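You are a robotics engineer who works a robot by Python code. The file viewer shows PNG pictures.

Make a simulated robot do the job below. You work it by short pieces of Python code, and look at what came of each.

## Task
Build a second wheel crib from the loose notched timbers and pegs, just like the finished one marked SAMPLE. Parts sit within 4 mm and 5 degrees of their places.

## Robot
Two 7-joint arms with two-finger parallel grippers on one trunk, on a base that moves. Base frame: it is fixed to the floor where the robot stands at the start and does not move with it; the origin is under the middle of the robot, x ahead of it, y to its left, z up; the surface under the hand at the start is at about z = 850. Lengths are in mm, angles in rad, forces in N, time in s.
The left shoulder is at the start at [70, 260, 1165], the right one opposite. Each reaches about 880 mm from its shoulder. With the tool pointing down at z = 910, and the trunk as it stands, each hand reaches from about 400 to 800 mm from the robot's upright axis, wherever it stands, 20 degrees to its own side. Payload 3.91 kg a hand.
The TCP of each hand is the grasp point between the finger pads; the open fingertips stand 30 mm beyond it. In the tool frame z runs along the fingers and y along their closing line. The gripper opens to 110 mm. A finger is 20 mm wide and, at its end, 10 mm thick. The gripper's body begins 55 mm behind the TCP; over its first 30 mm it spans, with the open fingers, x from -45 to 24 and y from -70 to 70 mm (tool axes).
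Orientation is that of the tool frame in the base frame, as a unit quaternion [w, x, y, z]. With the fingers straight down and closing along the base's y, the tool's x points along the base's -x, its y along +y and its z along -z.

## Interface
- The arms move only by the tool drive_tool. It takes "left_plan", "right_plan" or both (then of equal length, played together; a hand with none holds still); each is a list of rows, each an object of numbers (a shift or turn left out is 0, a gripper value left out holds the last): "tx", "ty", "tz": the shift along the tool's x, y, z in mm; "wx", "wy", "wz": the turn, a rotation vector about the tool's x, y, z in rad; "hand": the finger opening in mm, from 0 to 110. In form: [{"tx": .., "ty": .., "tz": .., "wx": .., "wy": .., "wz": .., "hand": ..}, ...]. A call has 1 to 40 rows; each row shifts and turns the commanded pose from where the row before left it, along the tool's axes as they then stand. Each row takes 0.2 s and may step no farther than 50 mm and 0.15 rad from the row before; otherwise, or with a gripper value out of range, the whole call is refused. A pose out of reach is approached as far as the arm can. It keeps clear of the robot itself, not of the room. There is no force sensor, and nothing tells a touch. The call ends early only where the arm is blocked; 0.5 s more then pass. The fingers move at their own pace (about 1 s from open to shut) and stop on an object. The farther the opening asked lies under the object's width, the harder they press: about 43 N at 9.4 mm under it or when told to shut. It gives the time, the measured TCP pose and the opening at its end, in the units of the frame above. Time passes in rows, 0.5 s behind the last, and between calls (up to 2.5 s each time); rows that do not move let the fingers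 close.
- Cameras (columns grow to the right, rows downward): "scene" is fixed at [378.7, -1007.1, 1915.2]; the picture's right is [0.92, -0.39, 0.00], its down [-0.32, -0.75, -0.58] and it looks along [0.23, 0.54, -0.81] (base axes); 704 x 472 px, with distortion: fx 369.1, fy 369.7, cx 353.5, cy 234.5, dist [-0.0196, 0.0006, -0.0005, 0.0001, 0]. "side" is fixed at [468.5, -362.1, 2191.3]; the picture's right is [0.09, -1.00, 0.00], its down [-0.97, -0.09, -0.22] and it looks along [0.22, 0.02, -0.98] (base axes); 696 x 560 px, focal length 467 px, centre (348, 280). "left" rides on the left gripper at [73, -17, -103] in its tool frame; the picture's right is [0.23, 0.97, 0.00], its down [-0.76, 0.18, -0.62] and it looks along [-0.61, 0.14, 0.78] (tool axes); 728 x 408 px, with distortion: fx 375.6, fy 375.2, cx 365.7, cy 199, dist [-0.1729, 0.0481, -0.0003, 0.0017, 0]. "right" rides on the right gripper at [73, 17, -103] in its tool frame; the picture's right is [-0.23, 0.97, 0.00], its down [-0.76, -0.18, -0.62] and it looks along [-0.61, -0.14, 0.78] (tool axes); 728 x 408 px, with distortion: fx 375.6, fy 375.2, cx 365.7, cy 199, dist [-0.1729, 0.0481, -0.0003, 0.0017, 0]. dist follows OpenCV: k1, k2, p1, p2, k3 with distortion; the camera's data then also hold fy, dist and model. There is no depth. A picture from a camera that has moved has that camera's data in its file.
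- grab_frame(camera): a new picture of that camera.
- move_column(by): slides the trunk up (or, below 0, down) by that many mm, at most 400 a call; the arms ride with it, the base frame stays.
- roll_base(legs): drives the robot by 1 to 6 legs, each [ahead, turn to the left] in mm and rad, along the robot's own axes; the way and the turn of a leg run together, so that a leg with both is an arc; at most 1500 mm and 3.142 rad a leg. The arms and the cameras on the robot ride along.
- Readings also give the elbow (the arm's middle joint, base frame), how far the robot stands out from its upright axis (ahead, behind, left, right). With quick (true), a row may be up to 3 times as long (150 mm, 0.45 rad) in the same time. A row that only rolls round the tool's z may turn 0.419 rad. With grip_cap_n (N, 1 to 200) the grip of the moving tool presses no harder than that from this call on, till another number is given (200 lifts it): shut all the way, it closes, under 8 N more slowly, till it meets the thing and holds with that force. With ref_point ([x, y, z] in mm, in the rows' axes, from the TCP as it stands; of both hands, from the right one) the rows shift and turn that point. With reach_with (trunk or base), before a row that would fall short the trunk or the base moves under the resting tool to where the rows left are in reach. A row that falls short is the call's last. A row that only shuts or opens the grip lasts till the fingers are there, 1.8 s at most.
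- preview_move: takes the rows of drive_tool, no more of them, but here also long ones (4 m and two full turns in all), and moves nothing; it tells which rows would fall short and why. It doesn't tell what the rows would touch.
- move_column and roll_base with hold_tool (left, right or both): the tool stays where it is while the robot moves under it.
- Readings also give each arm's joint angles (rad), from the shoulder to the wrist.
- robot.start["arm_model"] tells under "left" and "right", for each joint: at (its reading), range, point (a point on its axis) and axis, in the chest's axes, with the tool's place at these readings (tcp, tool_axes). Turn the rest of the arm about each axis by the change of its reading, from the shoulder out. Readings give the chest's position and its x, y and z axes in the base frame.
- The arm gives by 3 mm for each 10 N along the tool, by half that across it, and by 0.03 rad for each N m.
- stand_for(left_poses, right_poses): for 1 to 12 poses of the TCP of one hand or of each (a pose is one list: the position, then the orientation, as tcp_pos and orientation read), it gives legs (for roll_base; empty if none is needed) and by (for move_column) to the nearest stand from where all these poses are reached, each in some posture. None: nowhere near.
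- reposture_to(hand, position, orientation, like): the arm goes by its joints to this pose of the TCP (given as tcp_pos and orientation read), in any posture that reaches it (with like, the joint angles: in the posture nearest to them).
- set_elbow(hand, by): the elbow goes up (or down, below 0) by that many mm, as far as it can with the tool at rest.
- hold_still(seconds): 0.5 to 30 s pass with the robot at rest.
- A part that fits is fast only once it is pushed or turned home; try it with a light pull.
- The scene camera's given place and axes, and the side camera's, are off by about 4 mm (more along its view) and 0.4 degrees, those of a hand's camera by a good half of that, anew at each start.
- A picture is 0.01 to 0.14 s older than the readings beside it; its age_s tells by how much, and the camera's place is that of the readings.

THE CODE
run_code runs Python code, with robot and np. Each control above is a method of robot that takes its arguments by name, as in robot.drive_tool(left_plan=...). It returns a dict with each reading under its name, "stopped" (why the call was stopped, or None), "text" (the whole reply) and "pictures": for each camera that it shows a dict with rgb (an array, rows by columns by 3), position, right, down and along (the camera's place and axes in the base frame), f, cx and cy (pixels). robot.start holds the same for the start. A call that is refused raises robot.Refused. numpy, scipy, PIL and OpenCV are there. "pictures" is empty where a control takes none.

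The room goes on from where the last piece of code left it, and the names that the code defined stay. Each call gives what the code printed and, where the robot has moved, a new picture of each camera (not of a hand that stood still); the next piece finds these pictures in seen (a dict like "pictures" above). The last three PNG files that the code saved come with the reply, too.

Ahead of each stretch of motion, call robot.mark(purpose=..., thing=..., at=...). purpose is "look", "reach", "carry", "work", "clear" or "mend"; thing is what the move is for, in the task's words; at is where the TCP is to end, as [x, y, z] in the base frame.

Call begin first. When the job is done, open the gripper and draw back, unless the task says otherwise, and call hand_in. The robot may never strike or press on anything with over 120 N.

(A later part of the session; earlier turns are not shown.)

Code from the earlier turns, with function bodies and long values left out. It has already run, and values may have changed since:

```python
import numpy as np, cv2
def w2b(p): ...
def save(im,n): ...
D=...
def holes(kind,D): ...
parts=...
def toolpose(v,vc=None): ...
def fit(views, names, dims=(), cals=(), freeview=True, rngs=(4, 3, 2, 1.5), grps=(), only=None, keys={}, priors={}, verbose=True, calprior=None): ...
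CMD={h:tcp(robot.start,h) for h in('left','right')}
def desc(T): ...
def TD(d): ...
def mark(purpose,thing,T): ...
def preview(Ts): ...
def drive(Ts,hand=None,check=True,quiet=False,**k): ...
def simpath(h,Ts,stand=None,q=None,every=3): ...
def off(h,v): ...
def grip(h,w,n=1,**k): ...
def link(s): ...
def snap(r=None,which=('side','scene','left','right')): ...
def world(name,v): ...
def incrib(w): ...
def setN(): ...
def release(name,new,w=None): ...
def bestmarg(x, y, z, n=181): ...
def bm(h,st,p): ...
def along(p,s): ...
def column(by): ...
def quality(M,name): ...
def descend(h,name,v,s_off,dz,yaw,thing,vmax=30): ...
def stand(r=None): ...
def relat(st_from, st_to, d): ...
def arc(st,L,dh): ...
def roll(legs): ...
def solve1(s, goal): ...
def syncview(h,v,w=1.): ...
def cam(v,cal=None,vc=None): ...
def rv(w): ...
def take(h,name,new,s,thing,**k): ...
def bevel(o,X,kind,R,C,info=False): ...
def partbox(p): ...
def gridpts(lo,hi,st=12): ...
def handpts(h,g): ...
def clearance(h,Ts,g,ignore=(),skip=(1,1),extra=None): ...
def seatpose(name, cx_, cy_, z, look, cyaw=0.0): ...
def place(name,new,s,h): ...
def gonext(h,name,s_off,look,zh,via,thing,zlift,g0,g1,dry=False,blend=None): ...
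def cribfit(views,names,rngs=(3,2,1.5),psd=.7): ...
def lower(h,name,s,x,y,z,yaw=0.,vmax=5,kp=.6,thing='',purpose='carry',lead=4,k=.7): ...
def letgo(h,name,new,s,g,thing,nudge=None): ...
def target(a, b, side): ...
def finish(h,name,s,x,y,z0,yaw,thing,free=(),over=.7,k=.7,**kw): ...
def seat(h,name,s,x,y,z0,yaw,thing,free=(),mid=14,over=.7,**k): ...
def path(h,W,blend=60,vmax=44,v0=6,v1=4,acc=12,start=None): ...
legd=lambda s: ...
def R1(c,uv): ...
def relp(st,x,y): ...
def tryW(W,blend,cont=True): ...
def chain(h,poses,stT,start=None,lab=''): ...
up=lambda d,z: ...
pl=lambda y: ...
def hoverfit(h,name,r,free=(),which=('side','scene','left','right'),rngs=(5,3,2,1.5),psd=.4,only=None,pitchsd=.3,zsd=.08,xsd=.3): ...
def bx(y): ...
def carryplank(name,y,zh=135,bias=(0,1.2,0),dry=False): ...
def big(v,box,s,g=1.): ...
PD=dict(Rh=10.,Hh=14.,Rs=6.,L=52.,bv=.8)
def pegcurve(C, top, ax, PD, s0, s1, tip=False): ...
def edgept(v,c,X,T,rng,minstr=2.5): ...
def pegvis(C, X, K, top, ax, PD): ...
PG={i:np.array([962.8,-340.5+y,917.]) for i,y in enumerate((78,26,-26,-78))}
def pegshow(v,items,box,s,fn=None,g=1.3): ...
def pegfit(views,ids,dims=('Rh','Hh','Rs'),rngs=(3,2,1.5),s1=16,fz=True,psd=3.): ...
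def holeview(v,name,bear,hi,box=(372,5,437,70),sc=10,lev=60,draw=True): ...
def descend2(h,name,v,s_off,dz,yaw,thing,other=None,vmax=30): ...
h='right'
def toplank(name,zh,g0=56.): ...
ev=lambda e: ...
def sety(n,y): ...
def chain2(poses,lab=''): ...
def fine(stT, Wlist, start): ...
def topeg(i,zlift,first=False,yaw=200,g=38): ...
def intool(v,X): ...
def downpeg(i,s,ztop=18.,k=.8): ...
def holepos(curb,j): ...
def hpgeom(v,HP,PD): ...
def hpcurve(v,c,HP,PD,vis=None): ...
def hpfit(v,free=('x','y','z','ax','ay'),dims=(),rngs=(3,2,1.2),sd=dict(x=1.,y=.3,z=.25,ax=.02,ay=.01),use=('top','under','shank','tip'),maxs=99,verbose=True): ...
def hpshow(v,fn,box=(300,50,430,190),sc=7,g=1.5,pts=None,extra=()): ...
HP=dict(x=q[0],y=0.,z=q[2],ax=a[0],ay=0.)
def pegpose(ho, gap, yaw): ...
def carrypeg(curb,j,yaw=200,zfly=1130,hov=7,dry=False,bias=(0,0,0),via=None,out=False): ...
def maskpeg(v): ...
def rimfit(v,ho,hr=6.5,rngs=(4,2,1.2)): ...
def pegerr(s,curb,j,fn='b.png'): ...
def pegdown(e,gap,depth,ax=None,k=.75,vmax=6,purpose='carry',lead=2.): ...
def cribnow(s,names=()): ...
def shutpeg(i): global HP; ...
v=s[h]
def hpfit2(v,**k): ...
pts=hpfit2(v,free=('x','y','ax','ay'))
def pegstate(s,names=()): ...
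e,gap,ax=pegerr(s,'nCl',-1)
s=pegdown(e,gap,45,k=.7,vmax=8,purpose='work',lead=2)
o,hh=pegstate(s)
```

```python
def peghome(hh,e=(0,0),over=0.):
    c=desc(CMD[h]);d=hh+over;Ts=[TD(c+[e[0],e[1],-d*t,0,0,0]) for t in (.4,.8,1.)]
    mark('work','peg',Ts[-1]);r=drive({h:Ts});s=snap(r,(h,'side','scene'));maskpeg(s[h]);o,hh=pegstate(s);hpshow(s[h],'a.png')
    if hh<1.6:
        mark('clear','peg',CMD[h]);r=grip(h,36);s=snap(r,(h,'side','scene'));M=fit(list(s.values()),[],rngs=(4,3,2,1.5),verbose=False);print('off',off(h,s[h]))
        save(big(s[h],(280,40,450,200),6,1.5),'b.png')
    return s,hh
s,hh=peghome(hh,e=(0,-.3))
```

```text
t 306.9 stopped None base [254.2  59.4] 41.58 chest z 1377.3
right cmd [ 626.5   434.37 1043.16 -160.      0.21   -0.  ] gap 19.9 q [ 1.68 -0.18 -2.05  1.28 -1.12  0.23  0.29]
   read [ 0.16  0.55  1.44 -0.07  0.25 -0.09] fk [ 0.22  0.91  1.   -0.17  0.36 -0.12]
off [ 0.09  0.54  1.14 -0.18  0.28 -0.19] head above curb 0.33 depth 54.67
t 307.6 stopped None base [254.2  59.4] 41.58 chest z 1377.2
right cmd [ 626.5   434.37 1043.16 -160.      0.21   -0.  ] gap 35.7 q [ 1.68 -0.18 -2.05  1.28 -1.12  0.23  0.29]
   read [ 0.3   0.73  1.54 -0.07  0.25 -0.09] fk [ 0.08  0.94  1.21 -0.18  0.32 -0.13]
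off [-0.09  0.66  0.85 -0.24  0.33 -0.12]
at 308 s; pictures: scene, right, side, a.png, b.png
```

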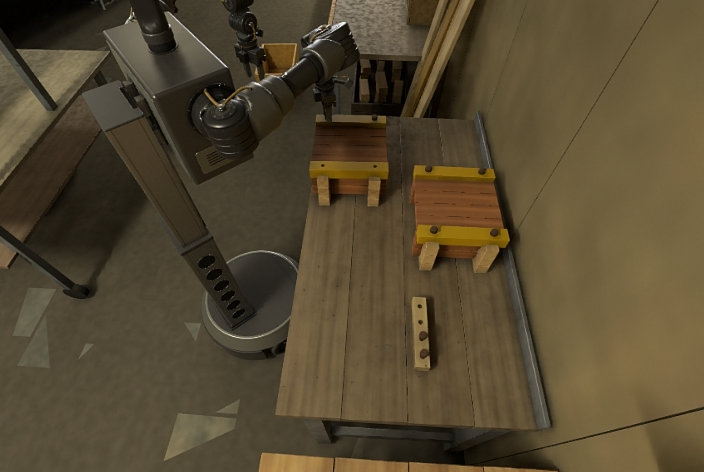

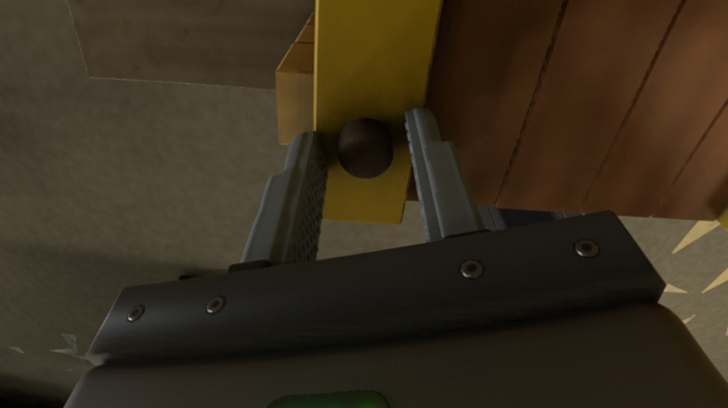

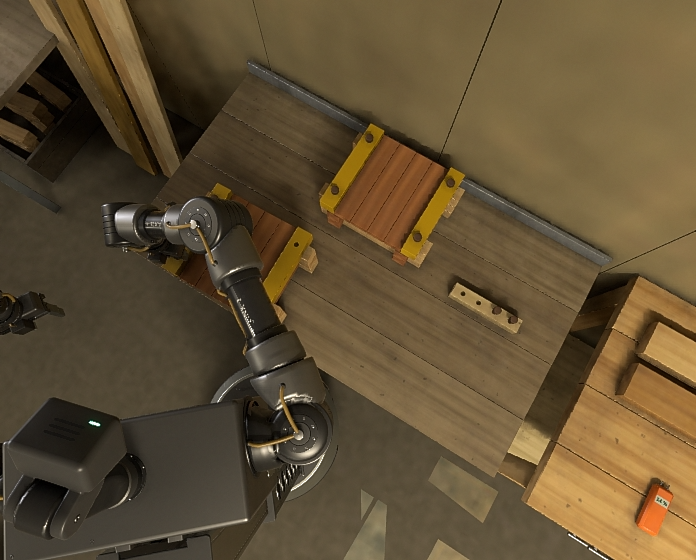

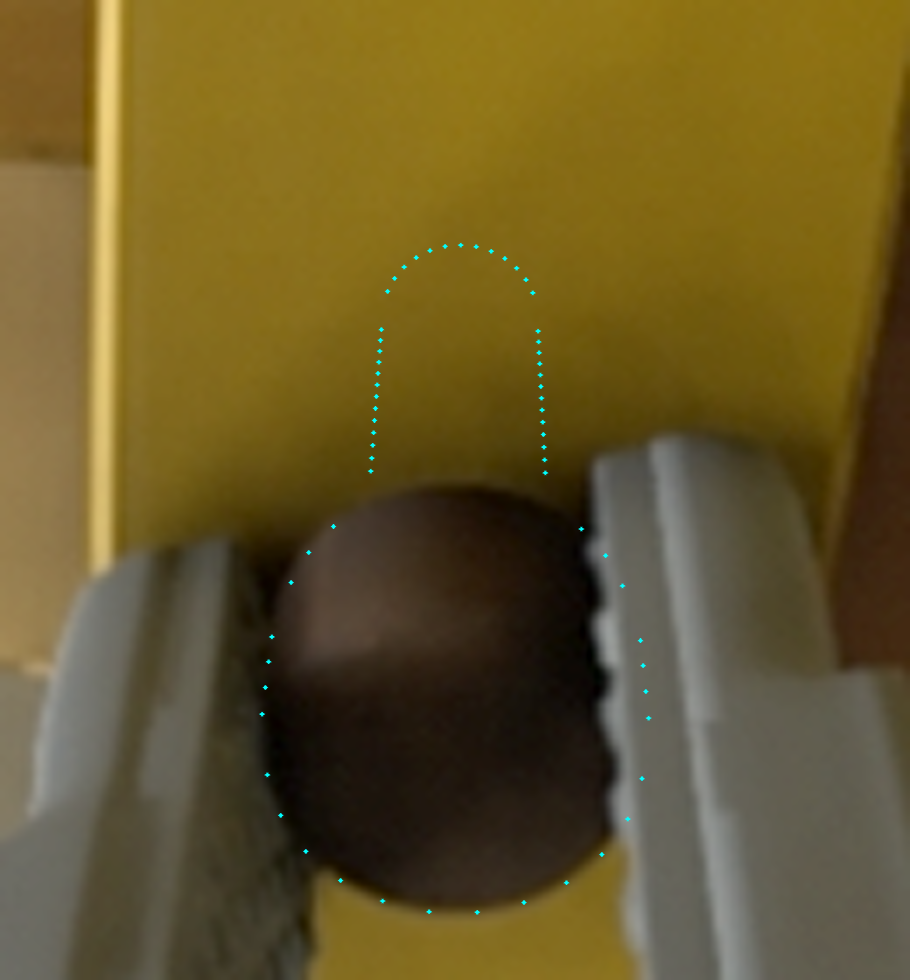

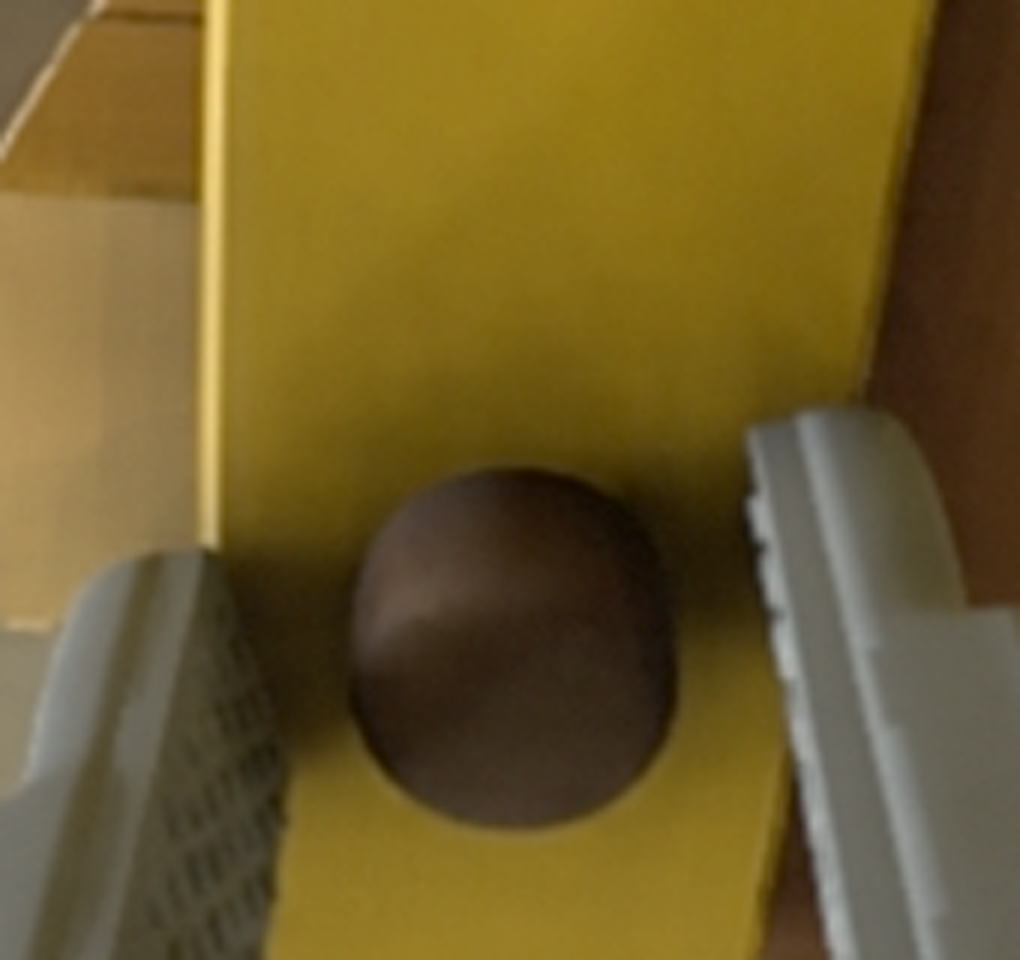

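```python
def topeg2(i,zl=1090,via=((800,40,1082,208),(890,-170,1025,200)),yaw=200,dry=False,g=38):
    c=desc(CMD[h]);p_=PG[i]
    W=[[c[0],c[1],zl,c[3]]]+[list(x) for x in via]+[[p_[0]-1.5,p_[1]+.3,968,yaw]]
    Ts=path(h,W,blend=[(22,60)]+[130,110][-len(via):],vmax=45);print(len(Ts),[desc(T)[:3].round().tolist() for T in Ts[:4]])
    clearance(h,Ts,40);pr=preview({h:Ts})
    if dry or not pr['text'].startswith('every'): simpath(h,Ts);return
    mark('reach','peg',Ts[-1]);r=drive({h:Ts},hand={h:{4:g}} if g else None)
    s=snap(r,(h,'side','scene'));M=fit(list(s.values()),[],rngs=(5,3,2,1.5));print('off',off(h,s[h]))
    pegfit([s[h]],[i],dims=(),rngs=(3,2,1.5,1.2),fz=False);return s
s=topeg2(2,g=None)
```

```text
24 [[627.0, 434.0, 1055.0], [628.0, 432.0, 1077.0], [640.0, 403.0, 1088.0], [658.0, 364.0, 1089.0]]
clear nCl:12 nCl:34 nCl:45 nCl:49 nP2:65 nP2:64 nCr:44 nCr:42 nCr:41 nCr:40 nCr:59 n5f:89 sCr:118 sCr:95 sCr:78 sCr:72 sCr:72 sCr:73 K:58 K:46 K:35 K:26 K:21 K:18
every row is in reach
t 313.5 stopped None base [254.2  59.4] 41.58 chest z 1377.6
right cmd [ 961.44 -365.04  968.   -160.      0.      0.  ] gap 35.8 q [ 1.57  1.54 -2.27  1.1  -0.93  0.3  -1.54]
   read [ 0.93 -2.15  2.    0.16 -0.11 -0.01] fk [ 0.67 -1.71  1.03  0.24 -0.15  0.11]
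v 409: 0.47(0.17) -0.82(0.18) 0.17(0.16) -0.25(1.22) -0.27(1.24) 0.71(0.85)
resid [(409, 'right', 271, 0.16), (410, 'side', 562, 0.24), (411, 'scene', 462, 0.29)]
off [ 1.41 -2.22  2.07  0.23  0.    0.01]
{2: array([ 962.82, -365.96,  917.43])} {'Rh': 10.95, 'Hh': 13.8, 'Rs': 5.833786767089173, 'L': 55.0, 'bv': 1.3, 'Lc': 49.32855951266502} res 0.0995337017641067 28
at 314 s; pictures: scene, right, side
```

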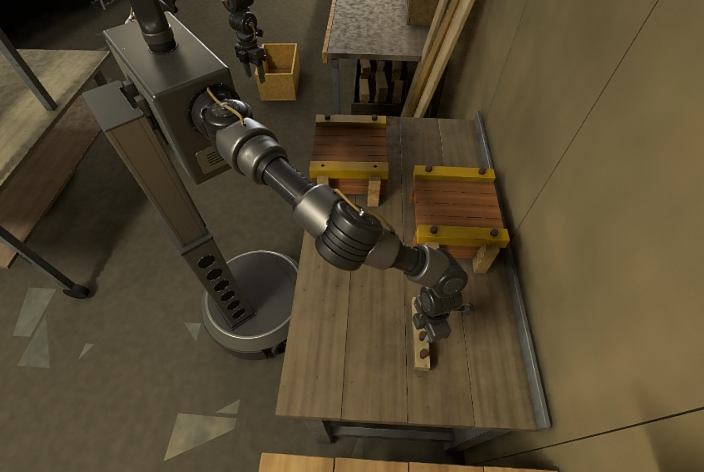

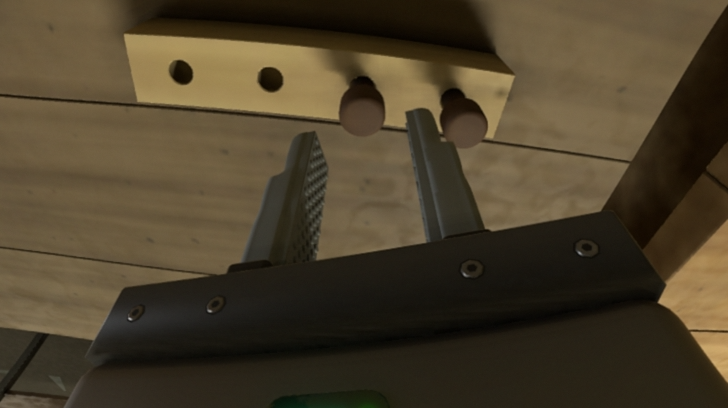

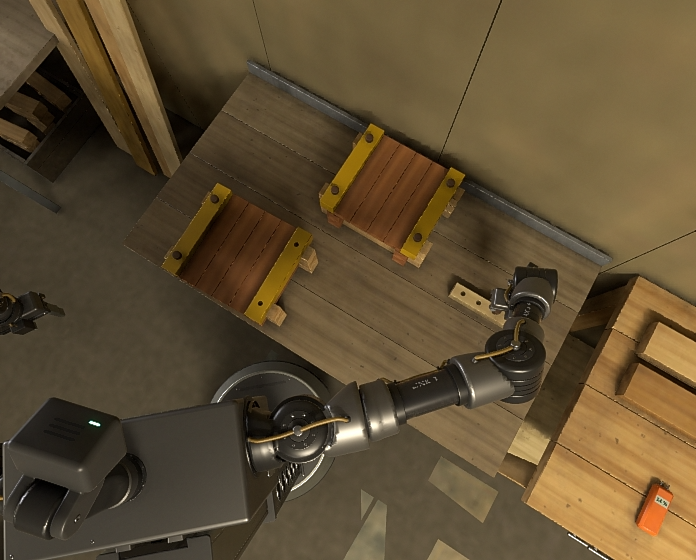

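```python
s,q=downpeg(2,s,ztop=19.3)
if abs(q[0])<2 and abs(q[1])<1.3 and 16.5<q[2]<20.5:
    s=shutpeg(2)
    carrypeg('nCr',+1,dry=True)
```

```text
{2: array([ 962.84, -365.96,  917.46])} {'Rh': 10.95, 'Hh': 13.8, 'Rs': 5.833786767089173, 'L': 55.0, 'bv': 1.3, 'Lc': 49.32855951266502} res 0.11251482843545269 28
t 314.7 stopped None base [254.2  59.4] 41.58 chest z 1372.2
right cmd [ 961.43 -363.99  934.69 -160.     -0.     -0.01] gap 35.8 q [ 1.45  1.48 -2.32  1.08 -0.76  0.36 -1.45]
   read [ 0.97  1.05  1.21  0.16 -0.11  0.  ] fk [ 0.67  1.01  0.57  0.26 -0.08  0.2 ]
{2: array([ 962.75, -365.94,  917.5 ])} {'Rh': 10.95, 'Hh': 13.8, 'Rs': 5.833786767089173, 'L': 55.0, 'bv': 1.3, 'Lc': 49.32855951266502} res 0.18999304329479072 29
peg in tool [-0.41  1.54 19.02] tool [ 962.62 -364.36  936.52 -159.74   -0.04    0.04]
at 315 s; pictures: scene, right, side
```

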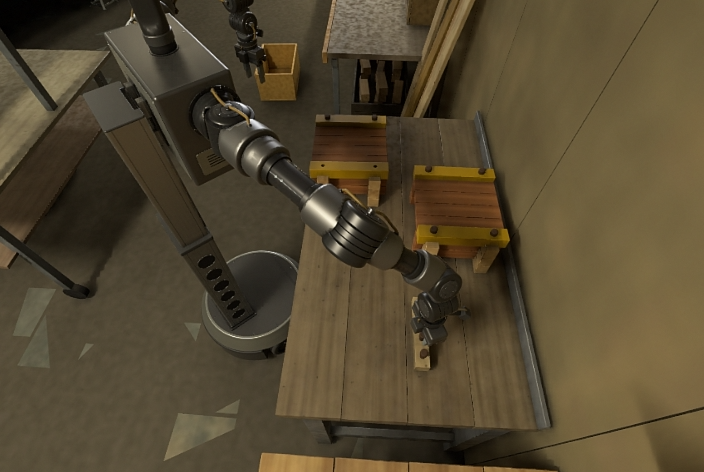

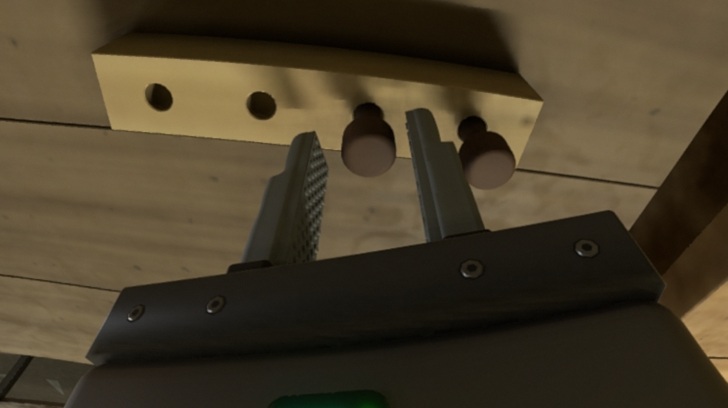

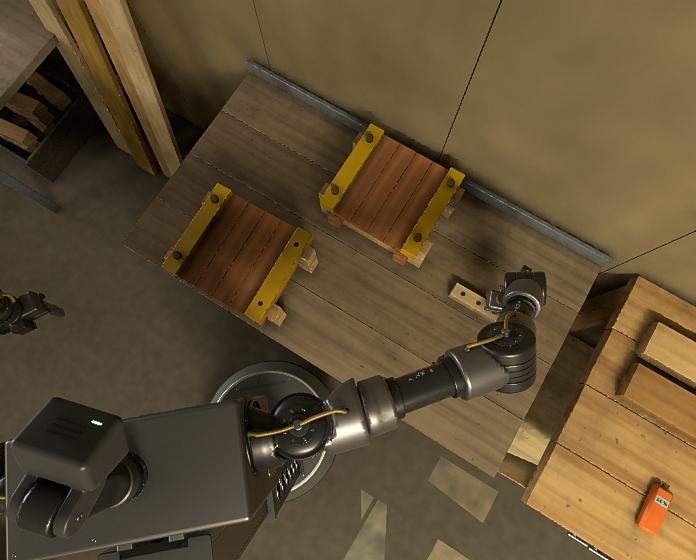

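```python
c=desc(CMD[h]);ee=PG[2]-desc(toolpose(s[h]))[:3];T=TD(c+[0,ee[1]*.85,0,0,0,0])
mark('reach','peg',T);r=drive({h:[T]},hand={h:{0:28}})
s=shutpeg(2)
carrypeg('nCr',+1,dry=True)
```

```text
t 315.3 stopped None base [254.2  59.4] 41.58 chest z 1372.2
right cmd [ 961.43 -365.34  934.69 -160.     -0.     -0.01] gap 27.8 q [ 1.45  1.49 -2.31  1.09 -0.76  0.35 -1.45]
   read [ 0.55  0.52  1.21  0.27  0.46 -0.08] fk [ 0.82  0.73  0.52  0.17  0.43 -0.08]
t 315.9 stopped None base [254.2  59.4] 41.58 chest z 1372.2
right cmd [ 961.43 -365.34  934.69 -160.     -0.     -0.01] gap 19.9 q [ 1.45  1.49 -2.31  1.09 -0.76  0.35 -1.45]
   read [ 0.64  0.57  1.21  0.27  0.46 -0.08] fk [0.29 0.91 0.39 0.17 0.36 0.  ]
[-0.09  0.56 18.91] {'x': -0.0882568275619941, 'y': 0.0, 'z': 18.913633531604628, 'ax': -0.00856793888928919, 'ay': 0.0} off [ 1.05 -0.09  1.73  0.24  0.49 -0.03]
20
clear s5n:171 s5n:172 s5n:174 s5n:179 s5n:167 sCr:136 sCr:102 sCr:79 sCr:71 sCr:62 sCr:61 sCr:73 sCr:91 sP1:108 n5f:91 nCr:63 nCr:34 nCr:28 nCr:17 nCr:7
every row is in reach
0 [ 1.22  1.5  -2.02  1.08 -0.83  0.32 -1.49] 0.0 [ 961.43 -365.34  939.69 -160.  ]
3 [ 1.03  1.58 -1.62  1.13 -1.03  0.24 -1.58] 0.0 [ 961.39 -365.2   982.86 -160.  ]
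6 [ 0.96  1.63 -1.36  1.58 -1.17  0.03 -1.25] 0.0 [ 927.64 -263.44 1017.75 -160.  ]
9 [ 1.03  1.51 -1.22  1.91 -1.4  -0.09 -0.81] 0.0 [ 887.1  -142.03 1045.07 -160.  ]
12 [ 1.79  1.25 -1.92  2.12 -1.42 -0.01 -0.34] 0.0 [ 847.87  -25.47 1090.11 -160.  ]
15 [ 1.93  0.88 -2.04  2.1  -1.3   0.1  -0.01] 0.0 [ 819.5    97.03 1125.49 -160.  ]
18 [ 1.89  0.64 -2.05  1.92 -1.22  0.13  0.05] 0.0 [ 813.16  184.73 1116.81 -160.  ]
19 [ 1.86  0.64 -2.05  1.91 -1.21  0.11  0.04] 0.0 [ 813.16  184.73 1107.27 -160.  ]
at 316 s; pictures: scene, right, side, a.png
```

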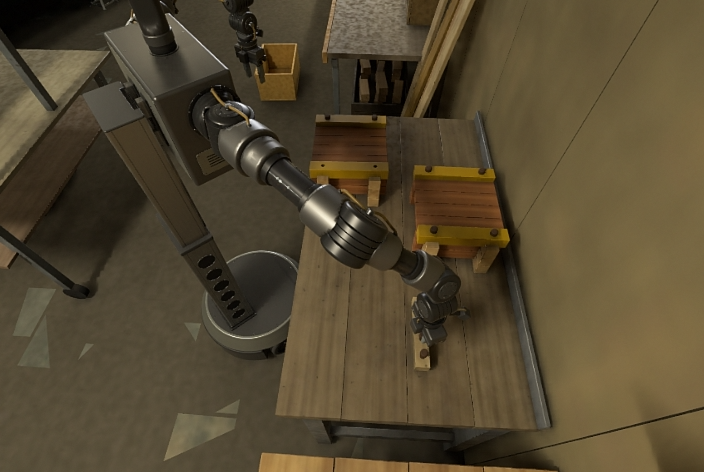

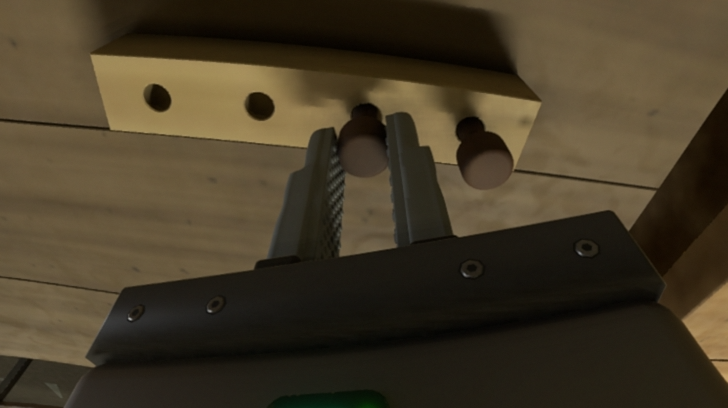

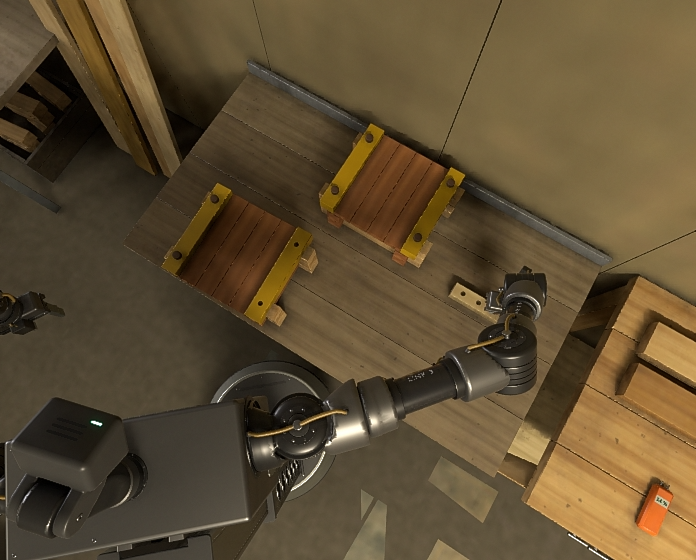

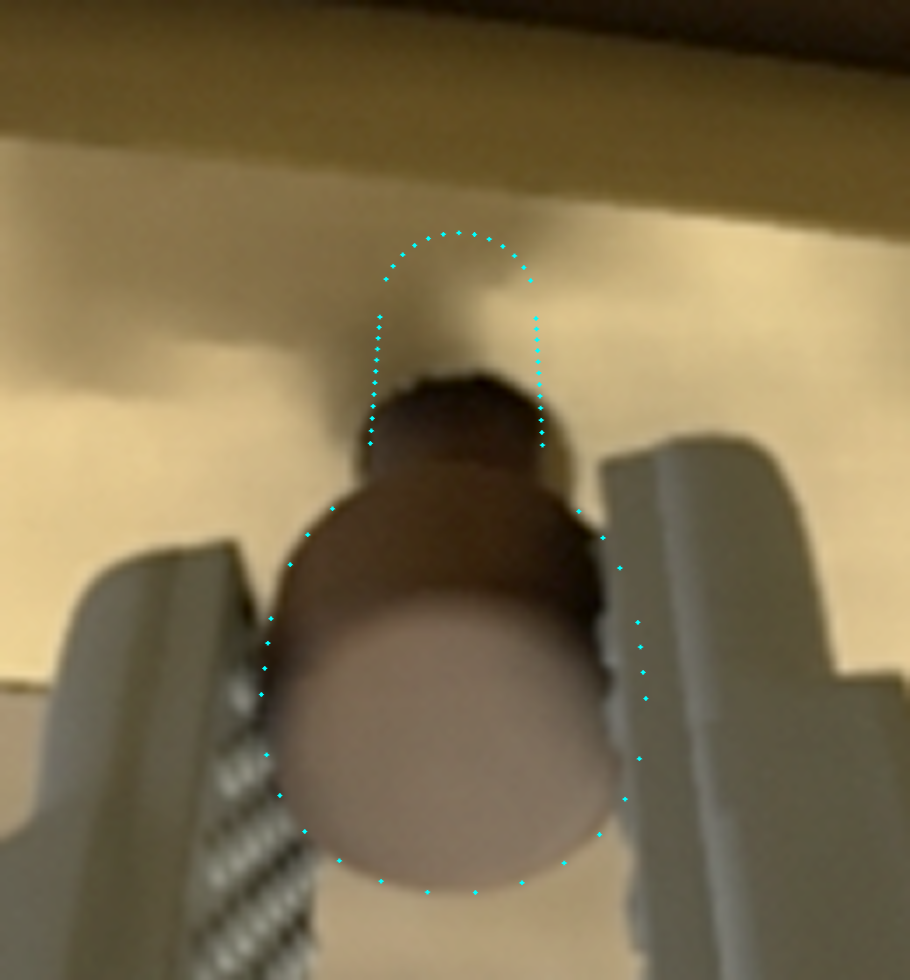

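```python
s=carrypeg('nCr',+1,bias=(-.5,0,0))
v=s[h];maskpeg(v);M=fit(list(s.values()),[],rngs=(5,3,2,1.5))
cribnow(s,['nCr','n5f'])
pts=hpfit2(v,free=('x','y','ax','ay'))
hpshow(v,'a.png',pts=pts)
e,gap,ax=pegerr(s,'nCr',+1)
print(pegpose(holepos('nCr',+1),gap,200),desc(CMD[h]))
```

```text
20
clear s5n:171 s5n:172 s5n:174 s5n:179 s5n:167 sCr:136 sCr:102 sCr:79 sCr:71 sCr:62 sCr:61 sCr:73 sCr:91 sP1:108 n5f:91 nCr:63 nCr:34 nCr:28 nCr:17 nCr:7
every row is in reach
t 320.4 stopped None base [254.2  59.4] 41.58 chest z 1373.0
right cmd [ 812.66  184.73 1107.27 -160.      0.49   -0.  ] gap 19.8 q [ 1.85  0.64 -2.03  1.92 -1.23  0.11  0.04]
   read [-1.25  0.08  0.03  0.16  0.19  0.15] fk [ 0.07 -0.83  1.65  0.15  0.14  0.1 ]
v 418: -0.28(0.19) -1.80(0.12) 1.49(0.20) -1.03(0.76) 0.16(1.03) -1.12(0.58)
resid [(418, 'right', 354, 0.45), (419, 'side', 443, 0.27), (420, 'scene', 457, 0.28)]
   nCr [   0.98 -127.11    0.13] (0.14, 141)
   n5f [90.29  0.17 -0.07] (0.27, 41)
{'x': 0.0387, 'y': -0.1555, 'z': 18.9136, 'ax': -0.0056, 'ay': 0.0091} {} res 0.09 {'top': 6, 'under': 2, 'shank': 24, 'tip': 11}
hole [ 813.05  185.1  1012.56] model [ 813.47  185.2  1012.56] r 6.43 res 0.03 | move by [0.94 1.16] tip gap 7.86 lean deg [ 0.45 -0.35] off [-1.32 -0.55  0.86  0.11  0.13  0.04]
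[ 813.45  184.84 1108.13  200.      0.32    0.52] [ 812.66  184.73 1107.27 -160.      0.49   -0.  ]
at 320 s; pictures: scene, right, side, a.png, b.png
```

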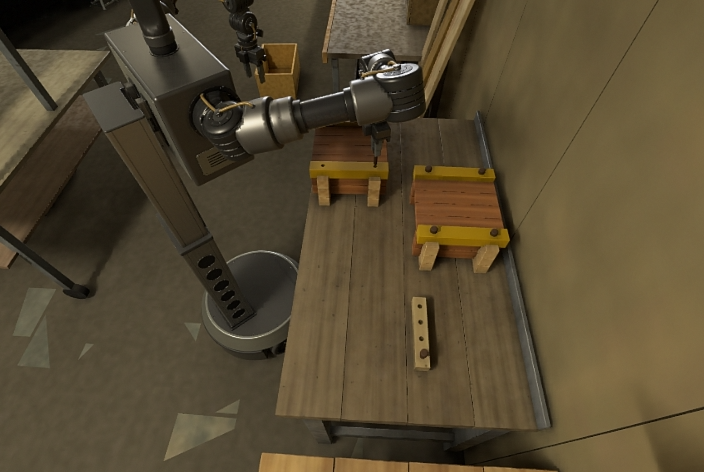

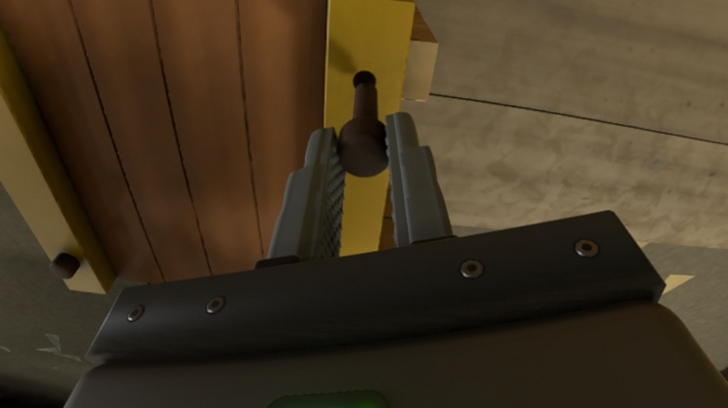

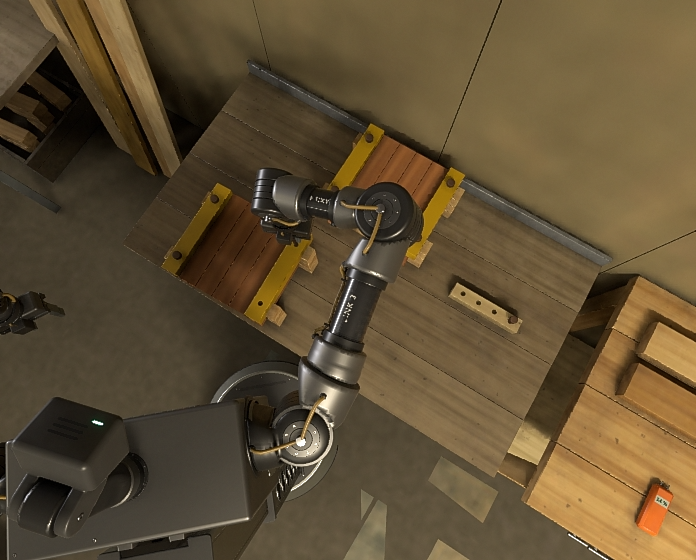

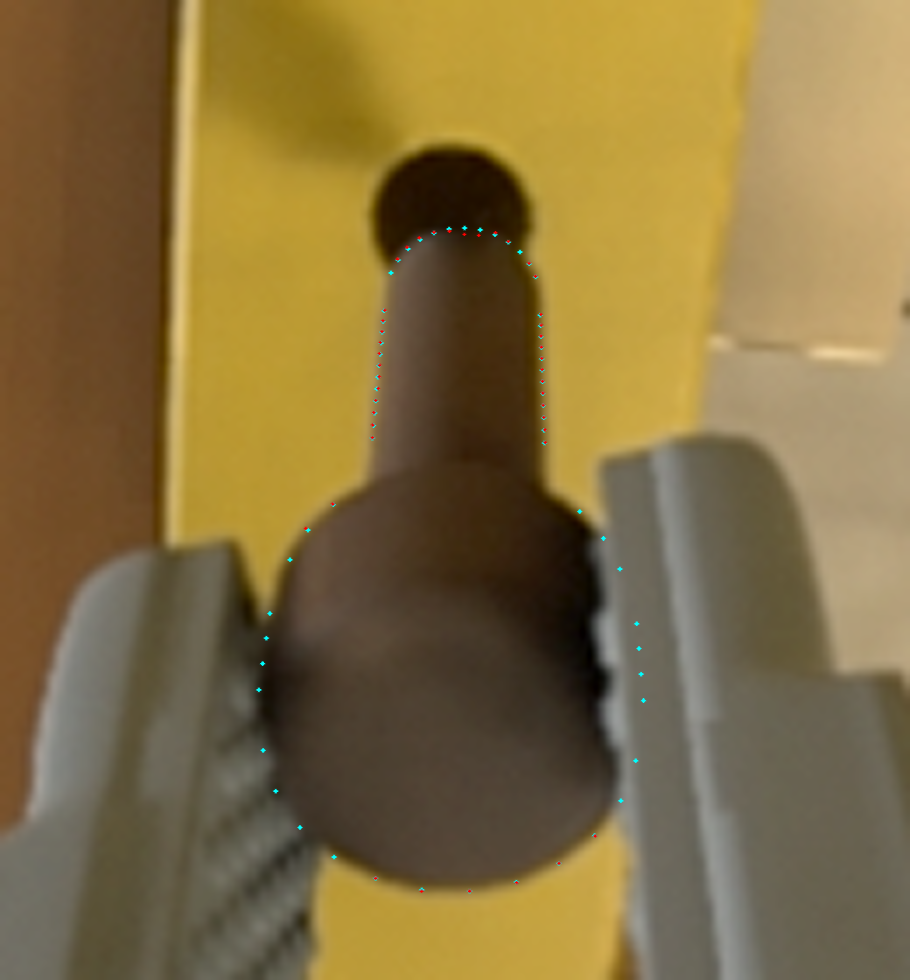

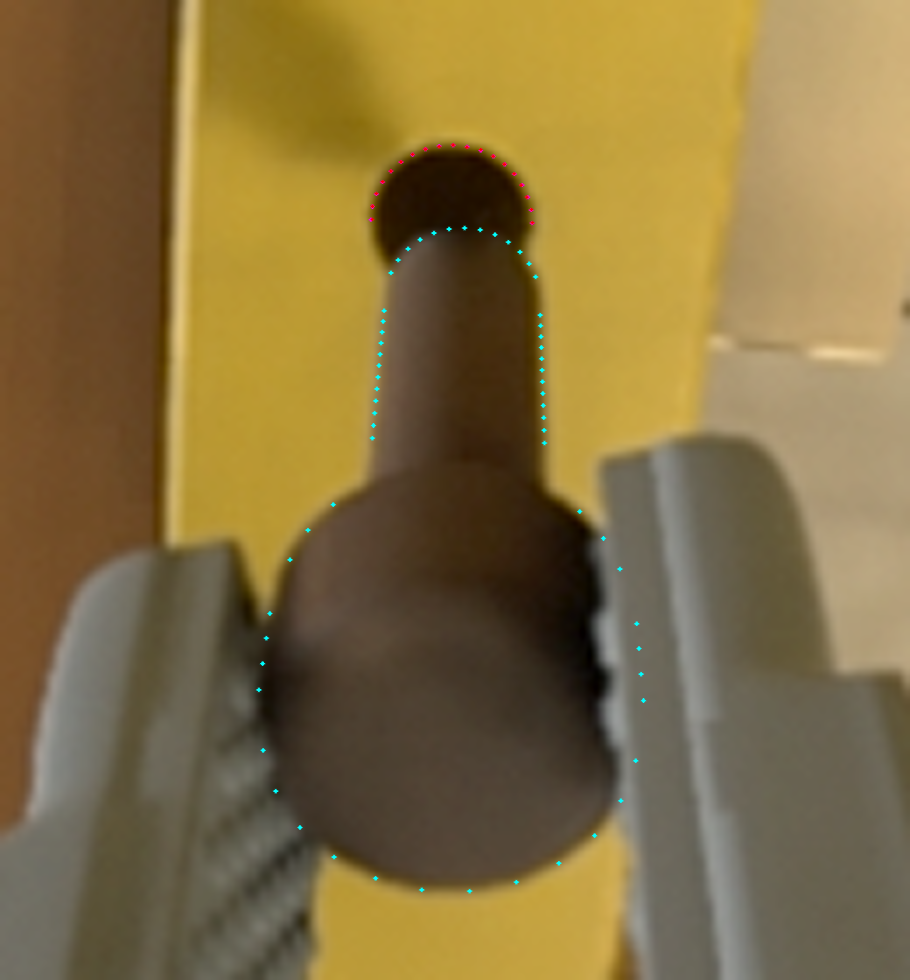

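```python
def pegdown2(s,curb,j,depth,k=.75,vmax=6,purpose='carry',lead=3.):
    v=s[h];ho=holepos(curb,j);hc=rimfit(v,ho)[0];o=off(h,v);c=desc(CMD[h]);top=w2b(hpgeom(v,HP,PD)[0]);gap=top[2]-PD['Hh']-PD['L']-ho[2]
    a=pegpose(hc,0,200);a[:2]-=k*o[:2];a[4:]-=k*o[4:];a[3]=c[3];a[2]=c[2]-lead;b=a.copy();b[2]=c[2]-gap-depth
    n=max(1,int(np.ceil((a[2]-b[2])/vmax)));Ts=[TD(a)]+[TD(a+(b-a)*t) for t in np.linspace(0,1,n+1)[1:]]
    mark(purpose,'peg',Ts[-1]);r=drive({h:Ts});s=snap(r,(h,'side','scene'));maskpeg(s[h]);return s
s=pegdown2(s,'nCr',+1,12);o,hh=pegstate(s)
cribnow(s,['nCr'])
e,gap,ax=pegerr(s,'nCr',+1)
```

```text
t 322.4 stopped None base [254.2  59.4] 41.58 chest z 1373.0
right cmd [ 814.02  185.16 1087.41 -160.      0.22    0.5 ] gap 19.8 q [ 1.81  0.64 -2.04  1.89 -1.2   0.08  0.02]
   read [-1.17  0.57  1.89  0.15 -0.01 -0.14] fk [ 1.55 -0.66  2.51  0.13  0.15 -0.13]
off [ 0.45 -1.    1.39  0.16  0.06 -0.29] head above curb 43.52 depth 11.48
   nCr [   1.09 -127.57   -0.03] (0.17, 147)
hole [ 814.06  184.41 1012.56] model [ 813.61  184.48 1012.56] r 6.54 res 0.14 | move by [-0.68  0.42] tip gap -11.53 lean deg [ 0.09 -0.27] off [ 0.58 -1.17  1.34  0.17  0.09 -0.25]
at 322 s; pictures: scene, right, side, b.png
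```

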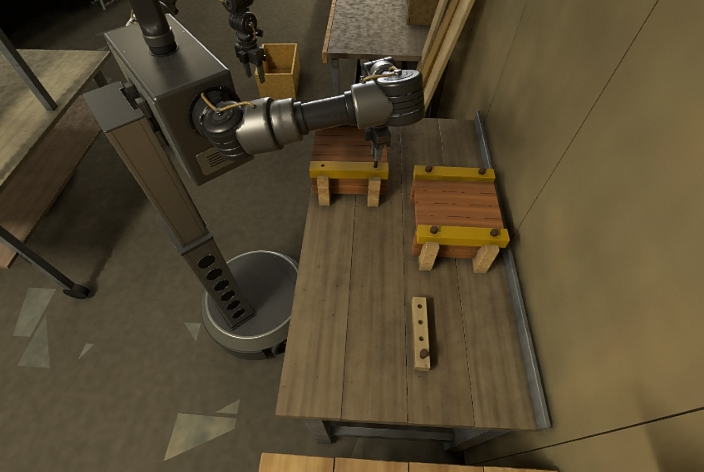

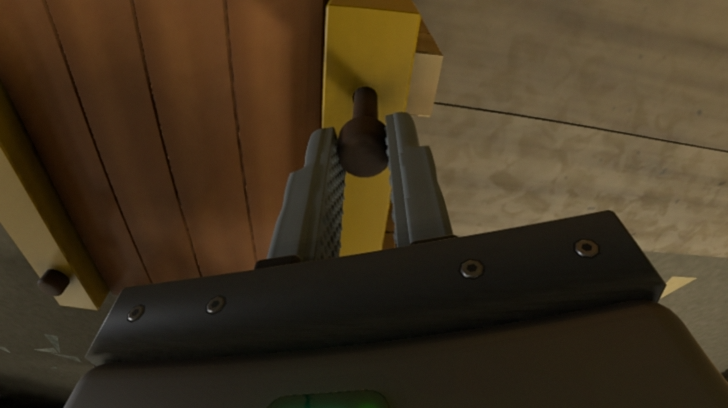

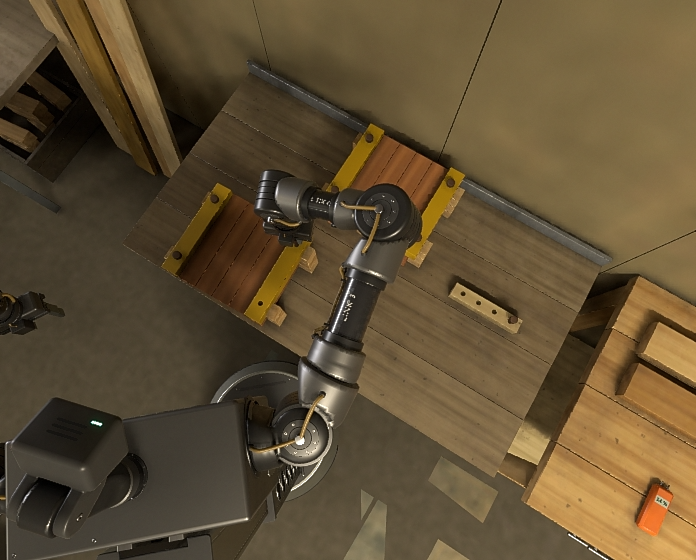

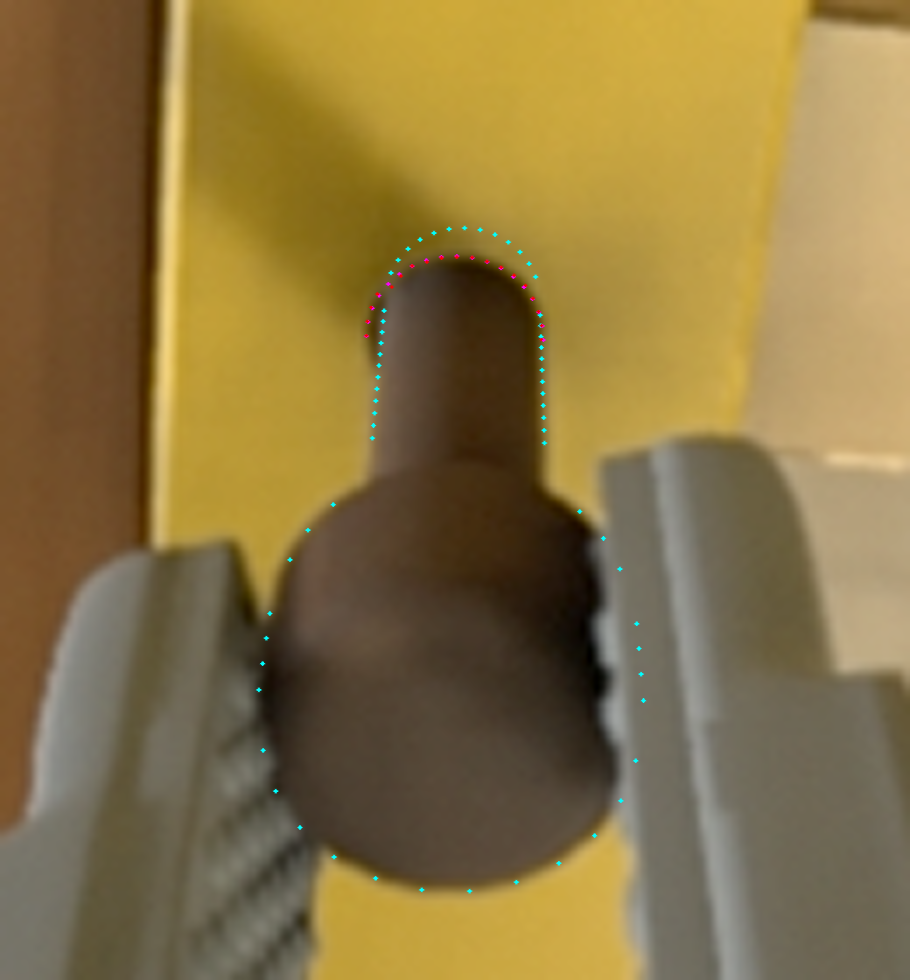

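```python
s=pegdown(np.array([-1.1,.8]),gap,45,k=.85,vmax=8,purpose='work',lead=2);o,hh=pegstate(s)
hpshow(s[h],'a.png')
cribnow(s,['nCr'])
```

```text
t 324.0 stopped None base [254.2  59.4] 41.58 chest z 1372.7
right cmd [ 813.08  185.84 1053.94 -160.      0.22    0.5 ] gap 19.8 q [ 1.75  0.62 -2.07  1.85 -1.15  0.03 -0.  ]
   read [ 0.85  0.41  0.26  0.15  0.11 -0.14] fk [ 2.07 -0.42  1.69  0.19  0.1  -0.15]
off [ 1.1  -0.99  0.24  0.18  0.1  -0.18] head above curb 8.91 depth 46.09
   nCr [   1.05 -127.37    0.01] (0.17, 144)
at 324 s; pictures: scene, right, side, a.png
```

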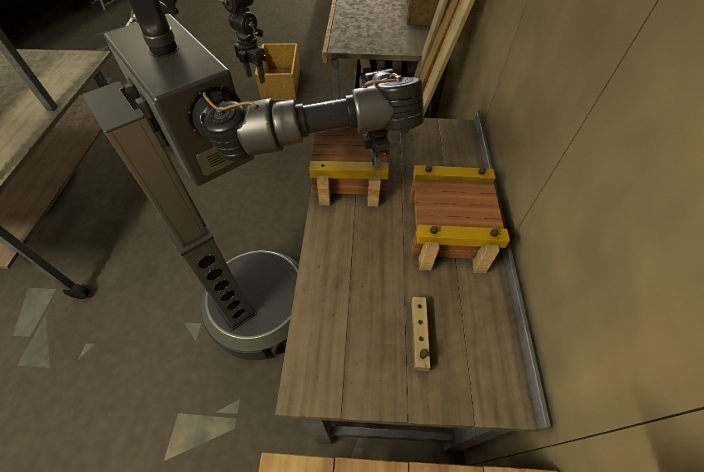

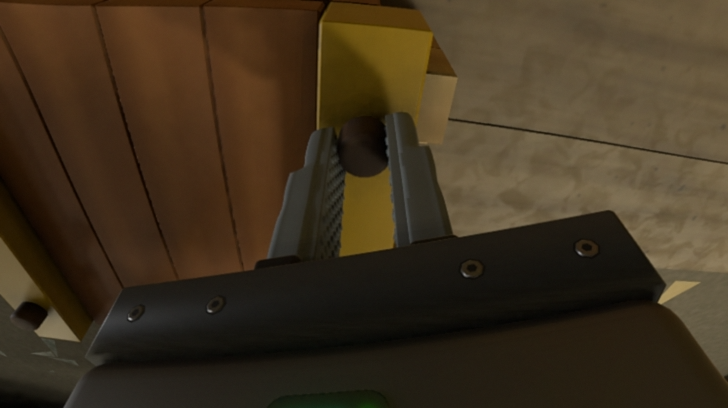

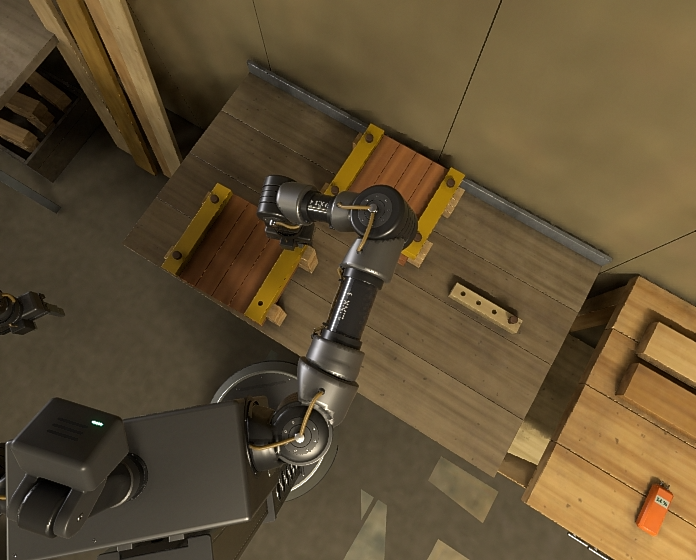

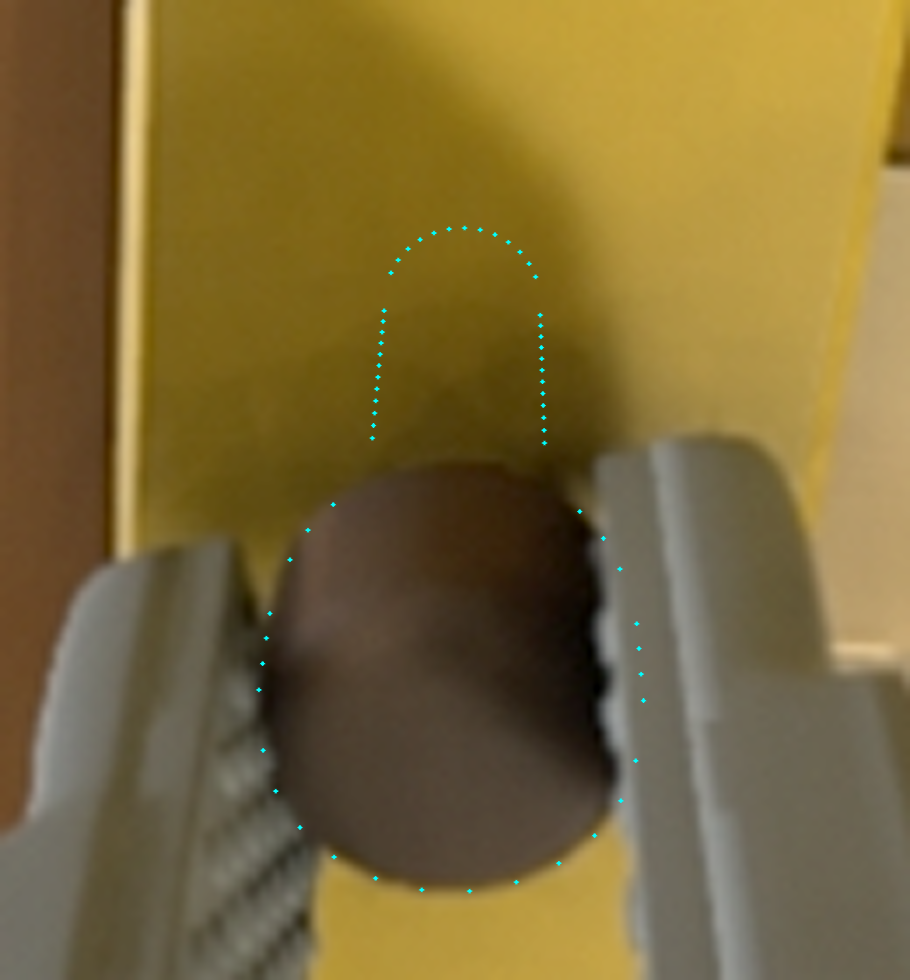

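```python
s,hh=peghome(hh,e=(-.4,0),over=.7)
```

```text
t 324.9 stopped None base [254.2  59.4] 41.58 chest z 1372.7
right cmd [ 812.68  185.84 1044.33 -160.      0.22    0.5 ] gap 19.8 q [ 1.73  0.62 -2.07  1.85 -1.14  0.01 -0.01]
   read [-0.1   0.43  1.07  0.27 -0.   -0.26] fk [ 1.45 -0.4   2.07  0.32  0.1  -0.31]
off [ 1.12 -0.68  1.19  0.22  0.07 -0.3 ] head above curb 0.24 depth 54.76
t 325.5 stopped None base [254.2  59.4] 41.58 chest z 1372.7
right cmd [ 812.68  185.84 1044.33 -160.      0.22    0.5 ] gap 35.6 q [ 1.73  0.63 -2.07  1.85 -1.13  0.01 -0.01]
   read [0.22 0.25 0.97 0.27 0.21 0.1 ] fk [ 2.24 -0.7   1.8   0.22  0.25  0.13]
off [ 1.46 -0.91  1.27  0.21  0.21  0.12]
at 326 s; pictures: scene, right, side, a.png, b.png
```

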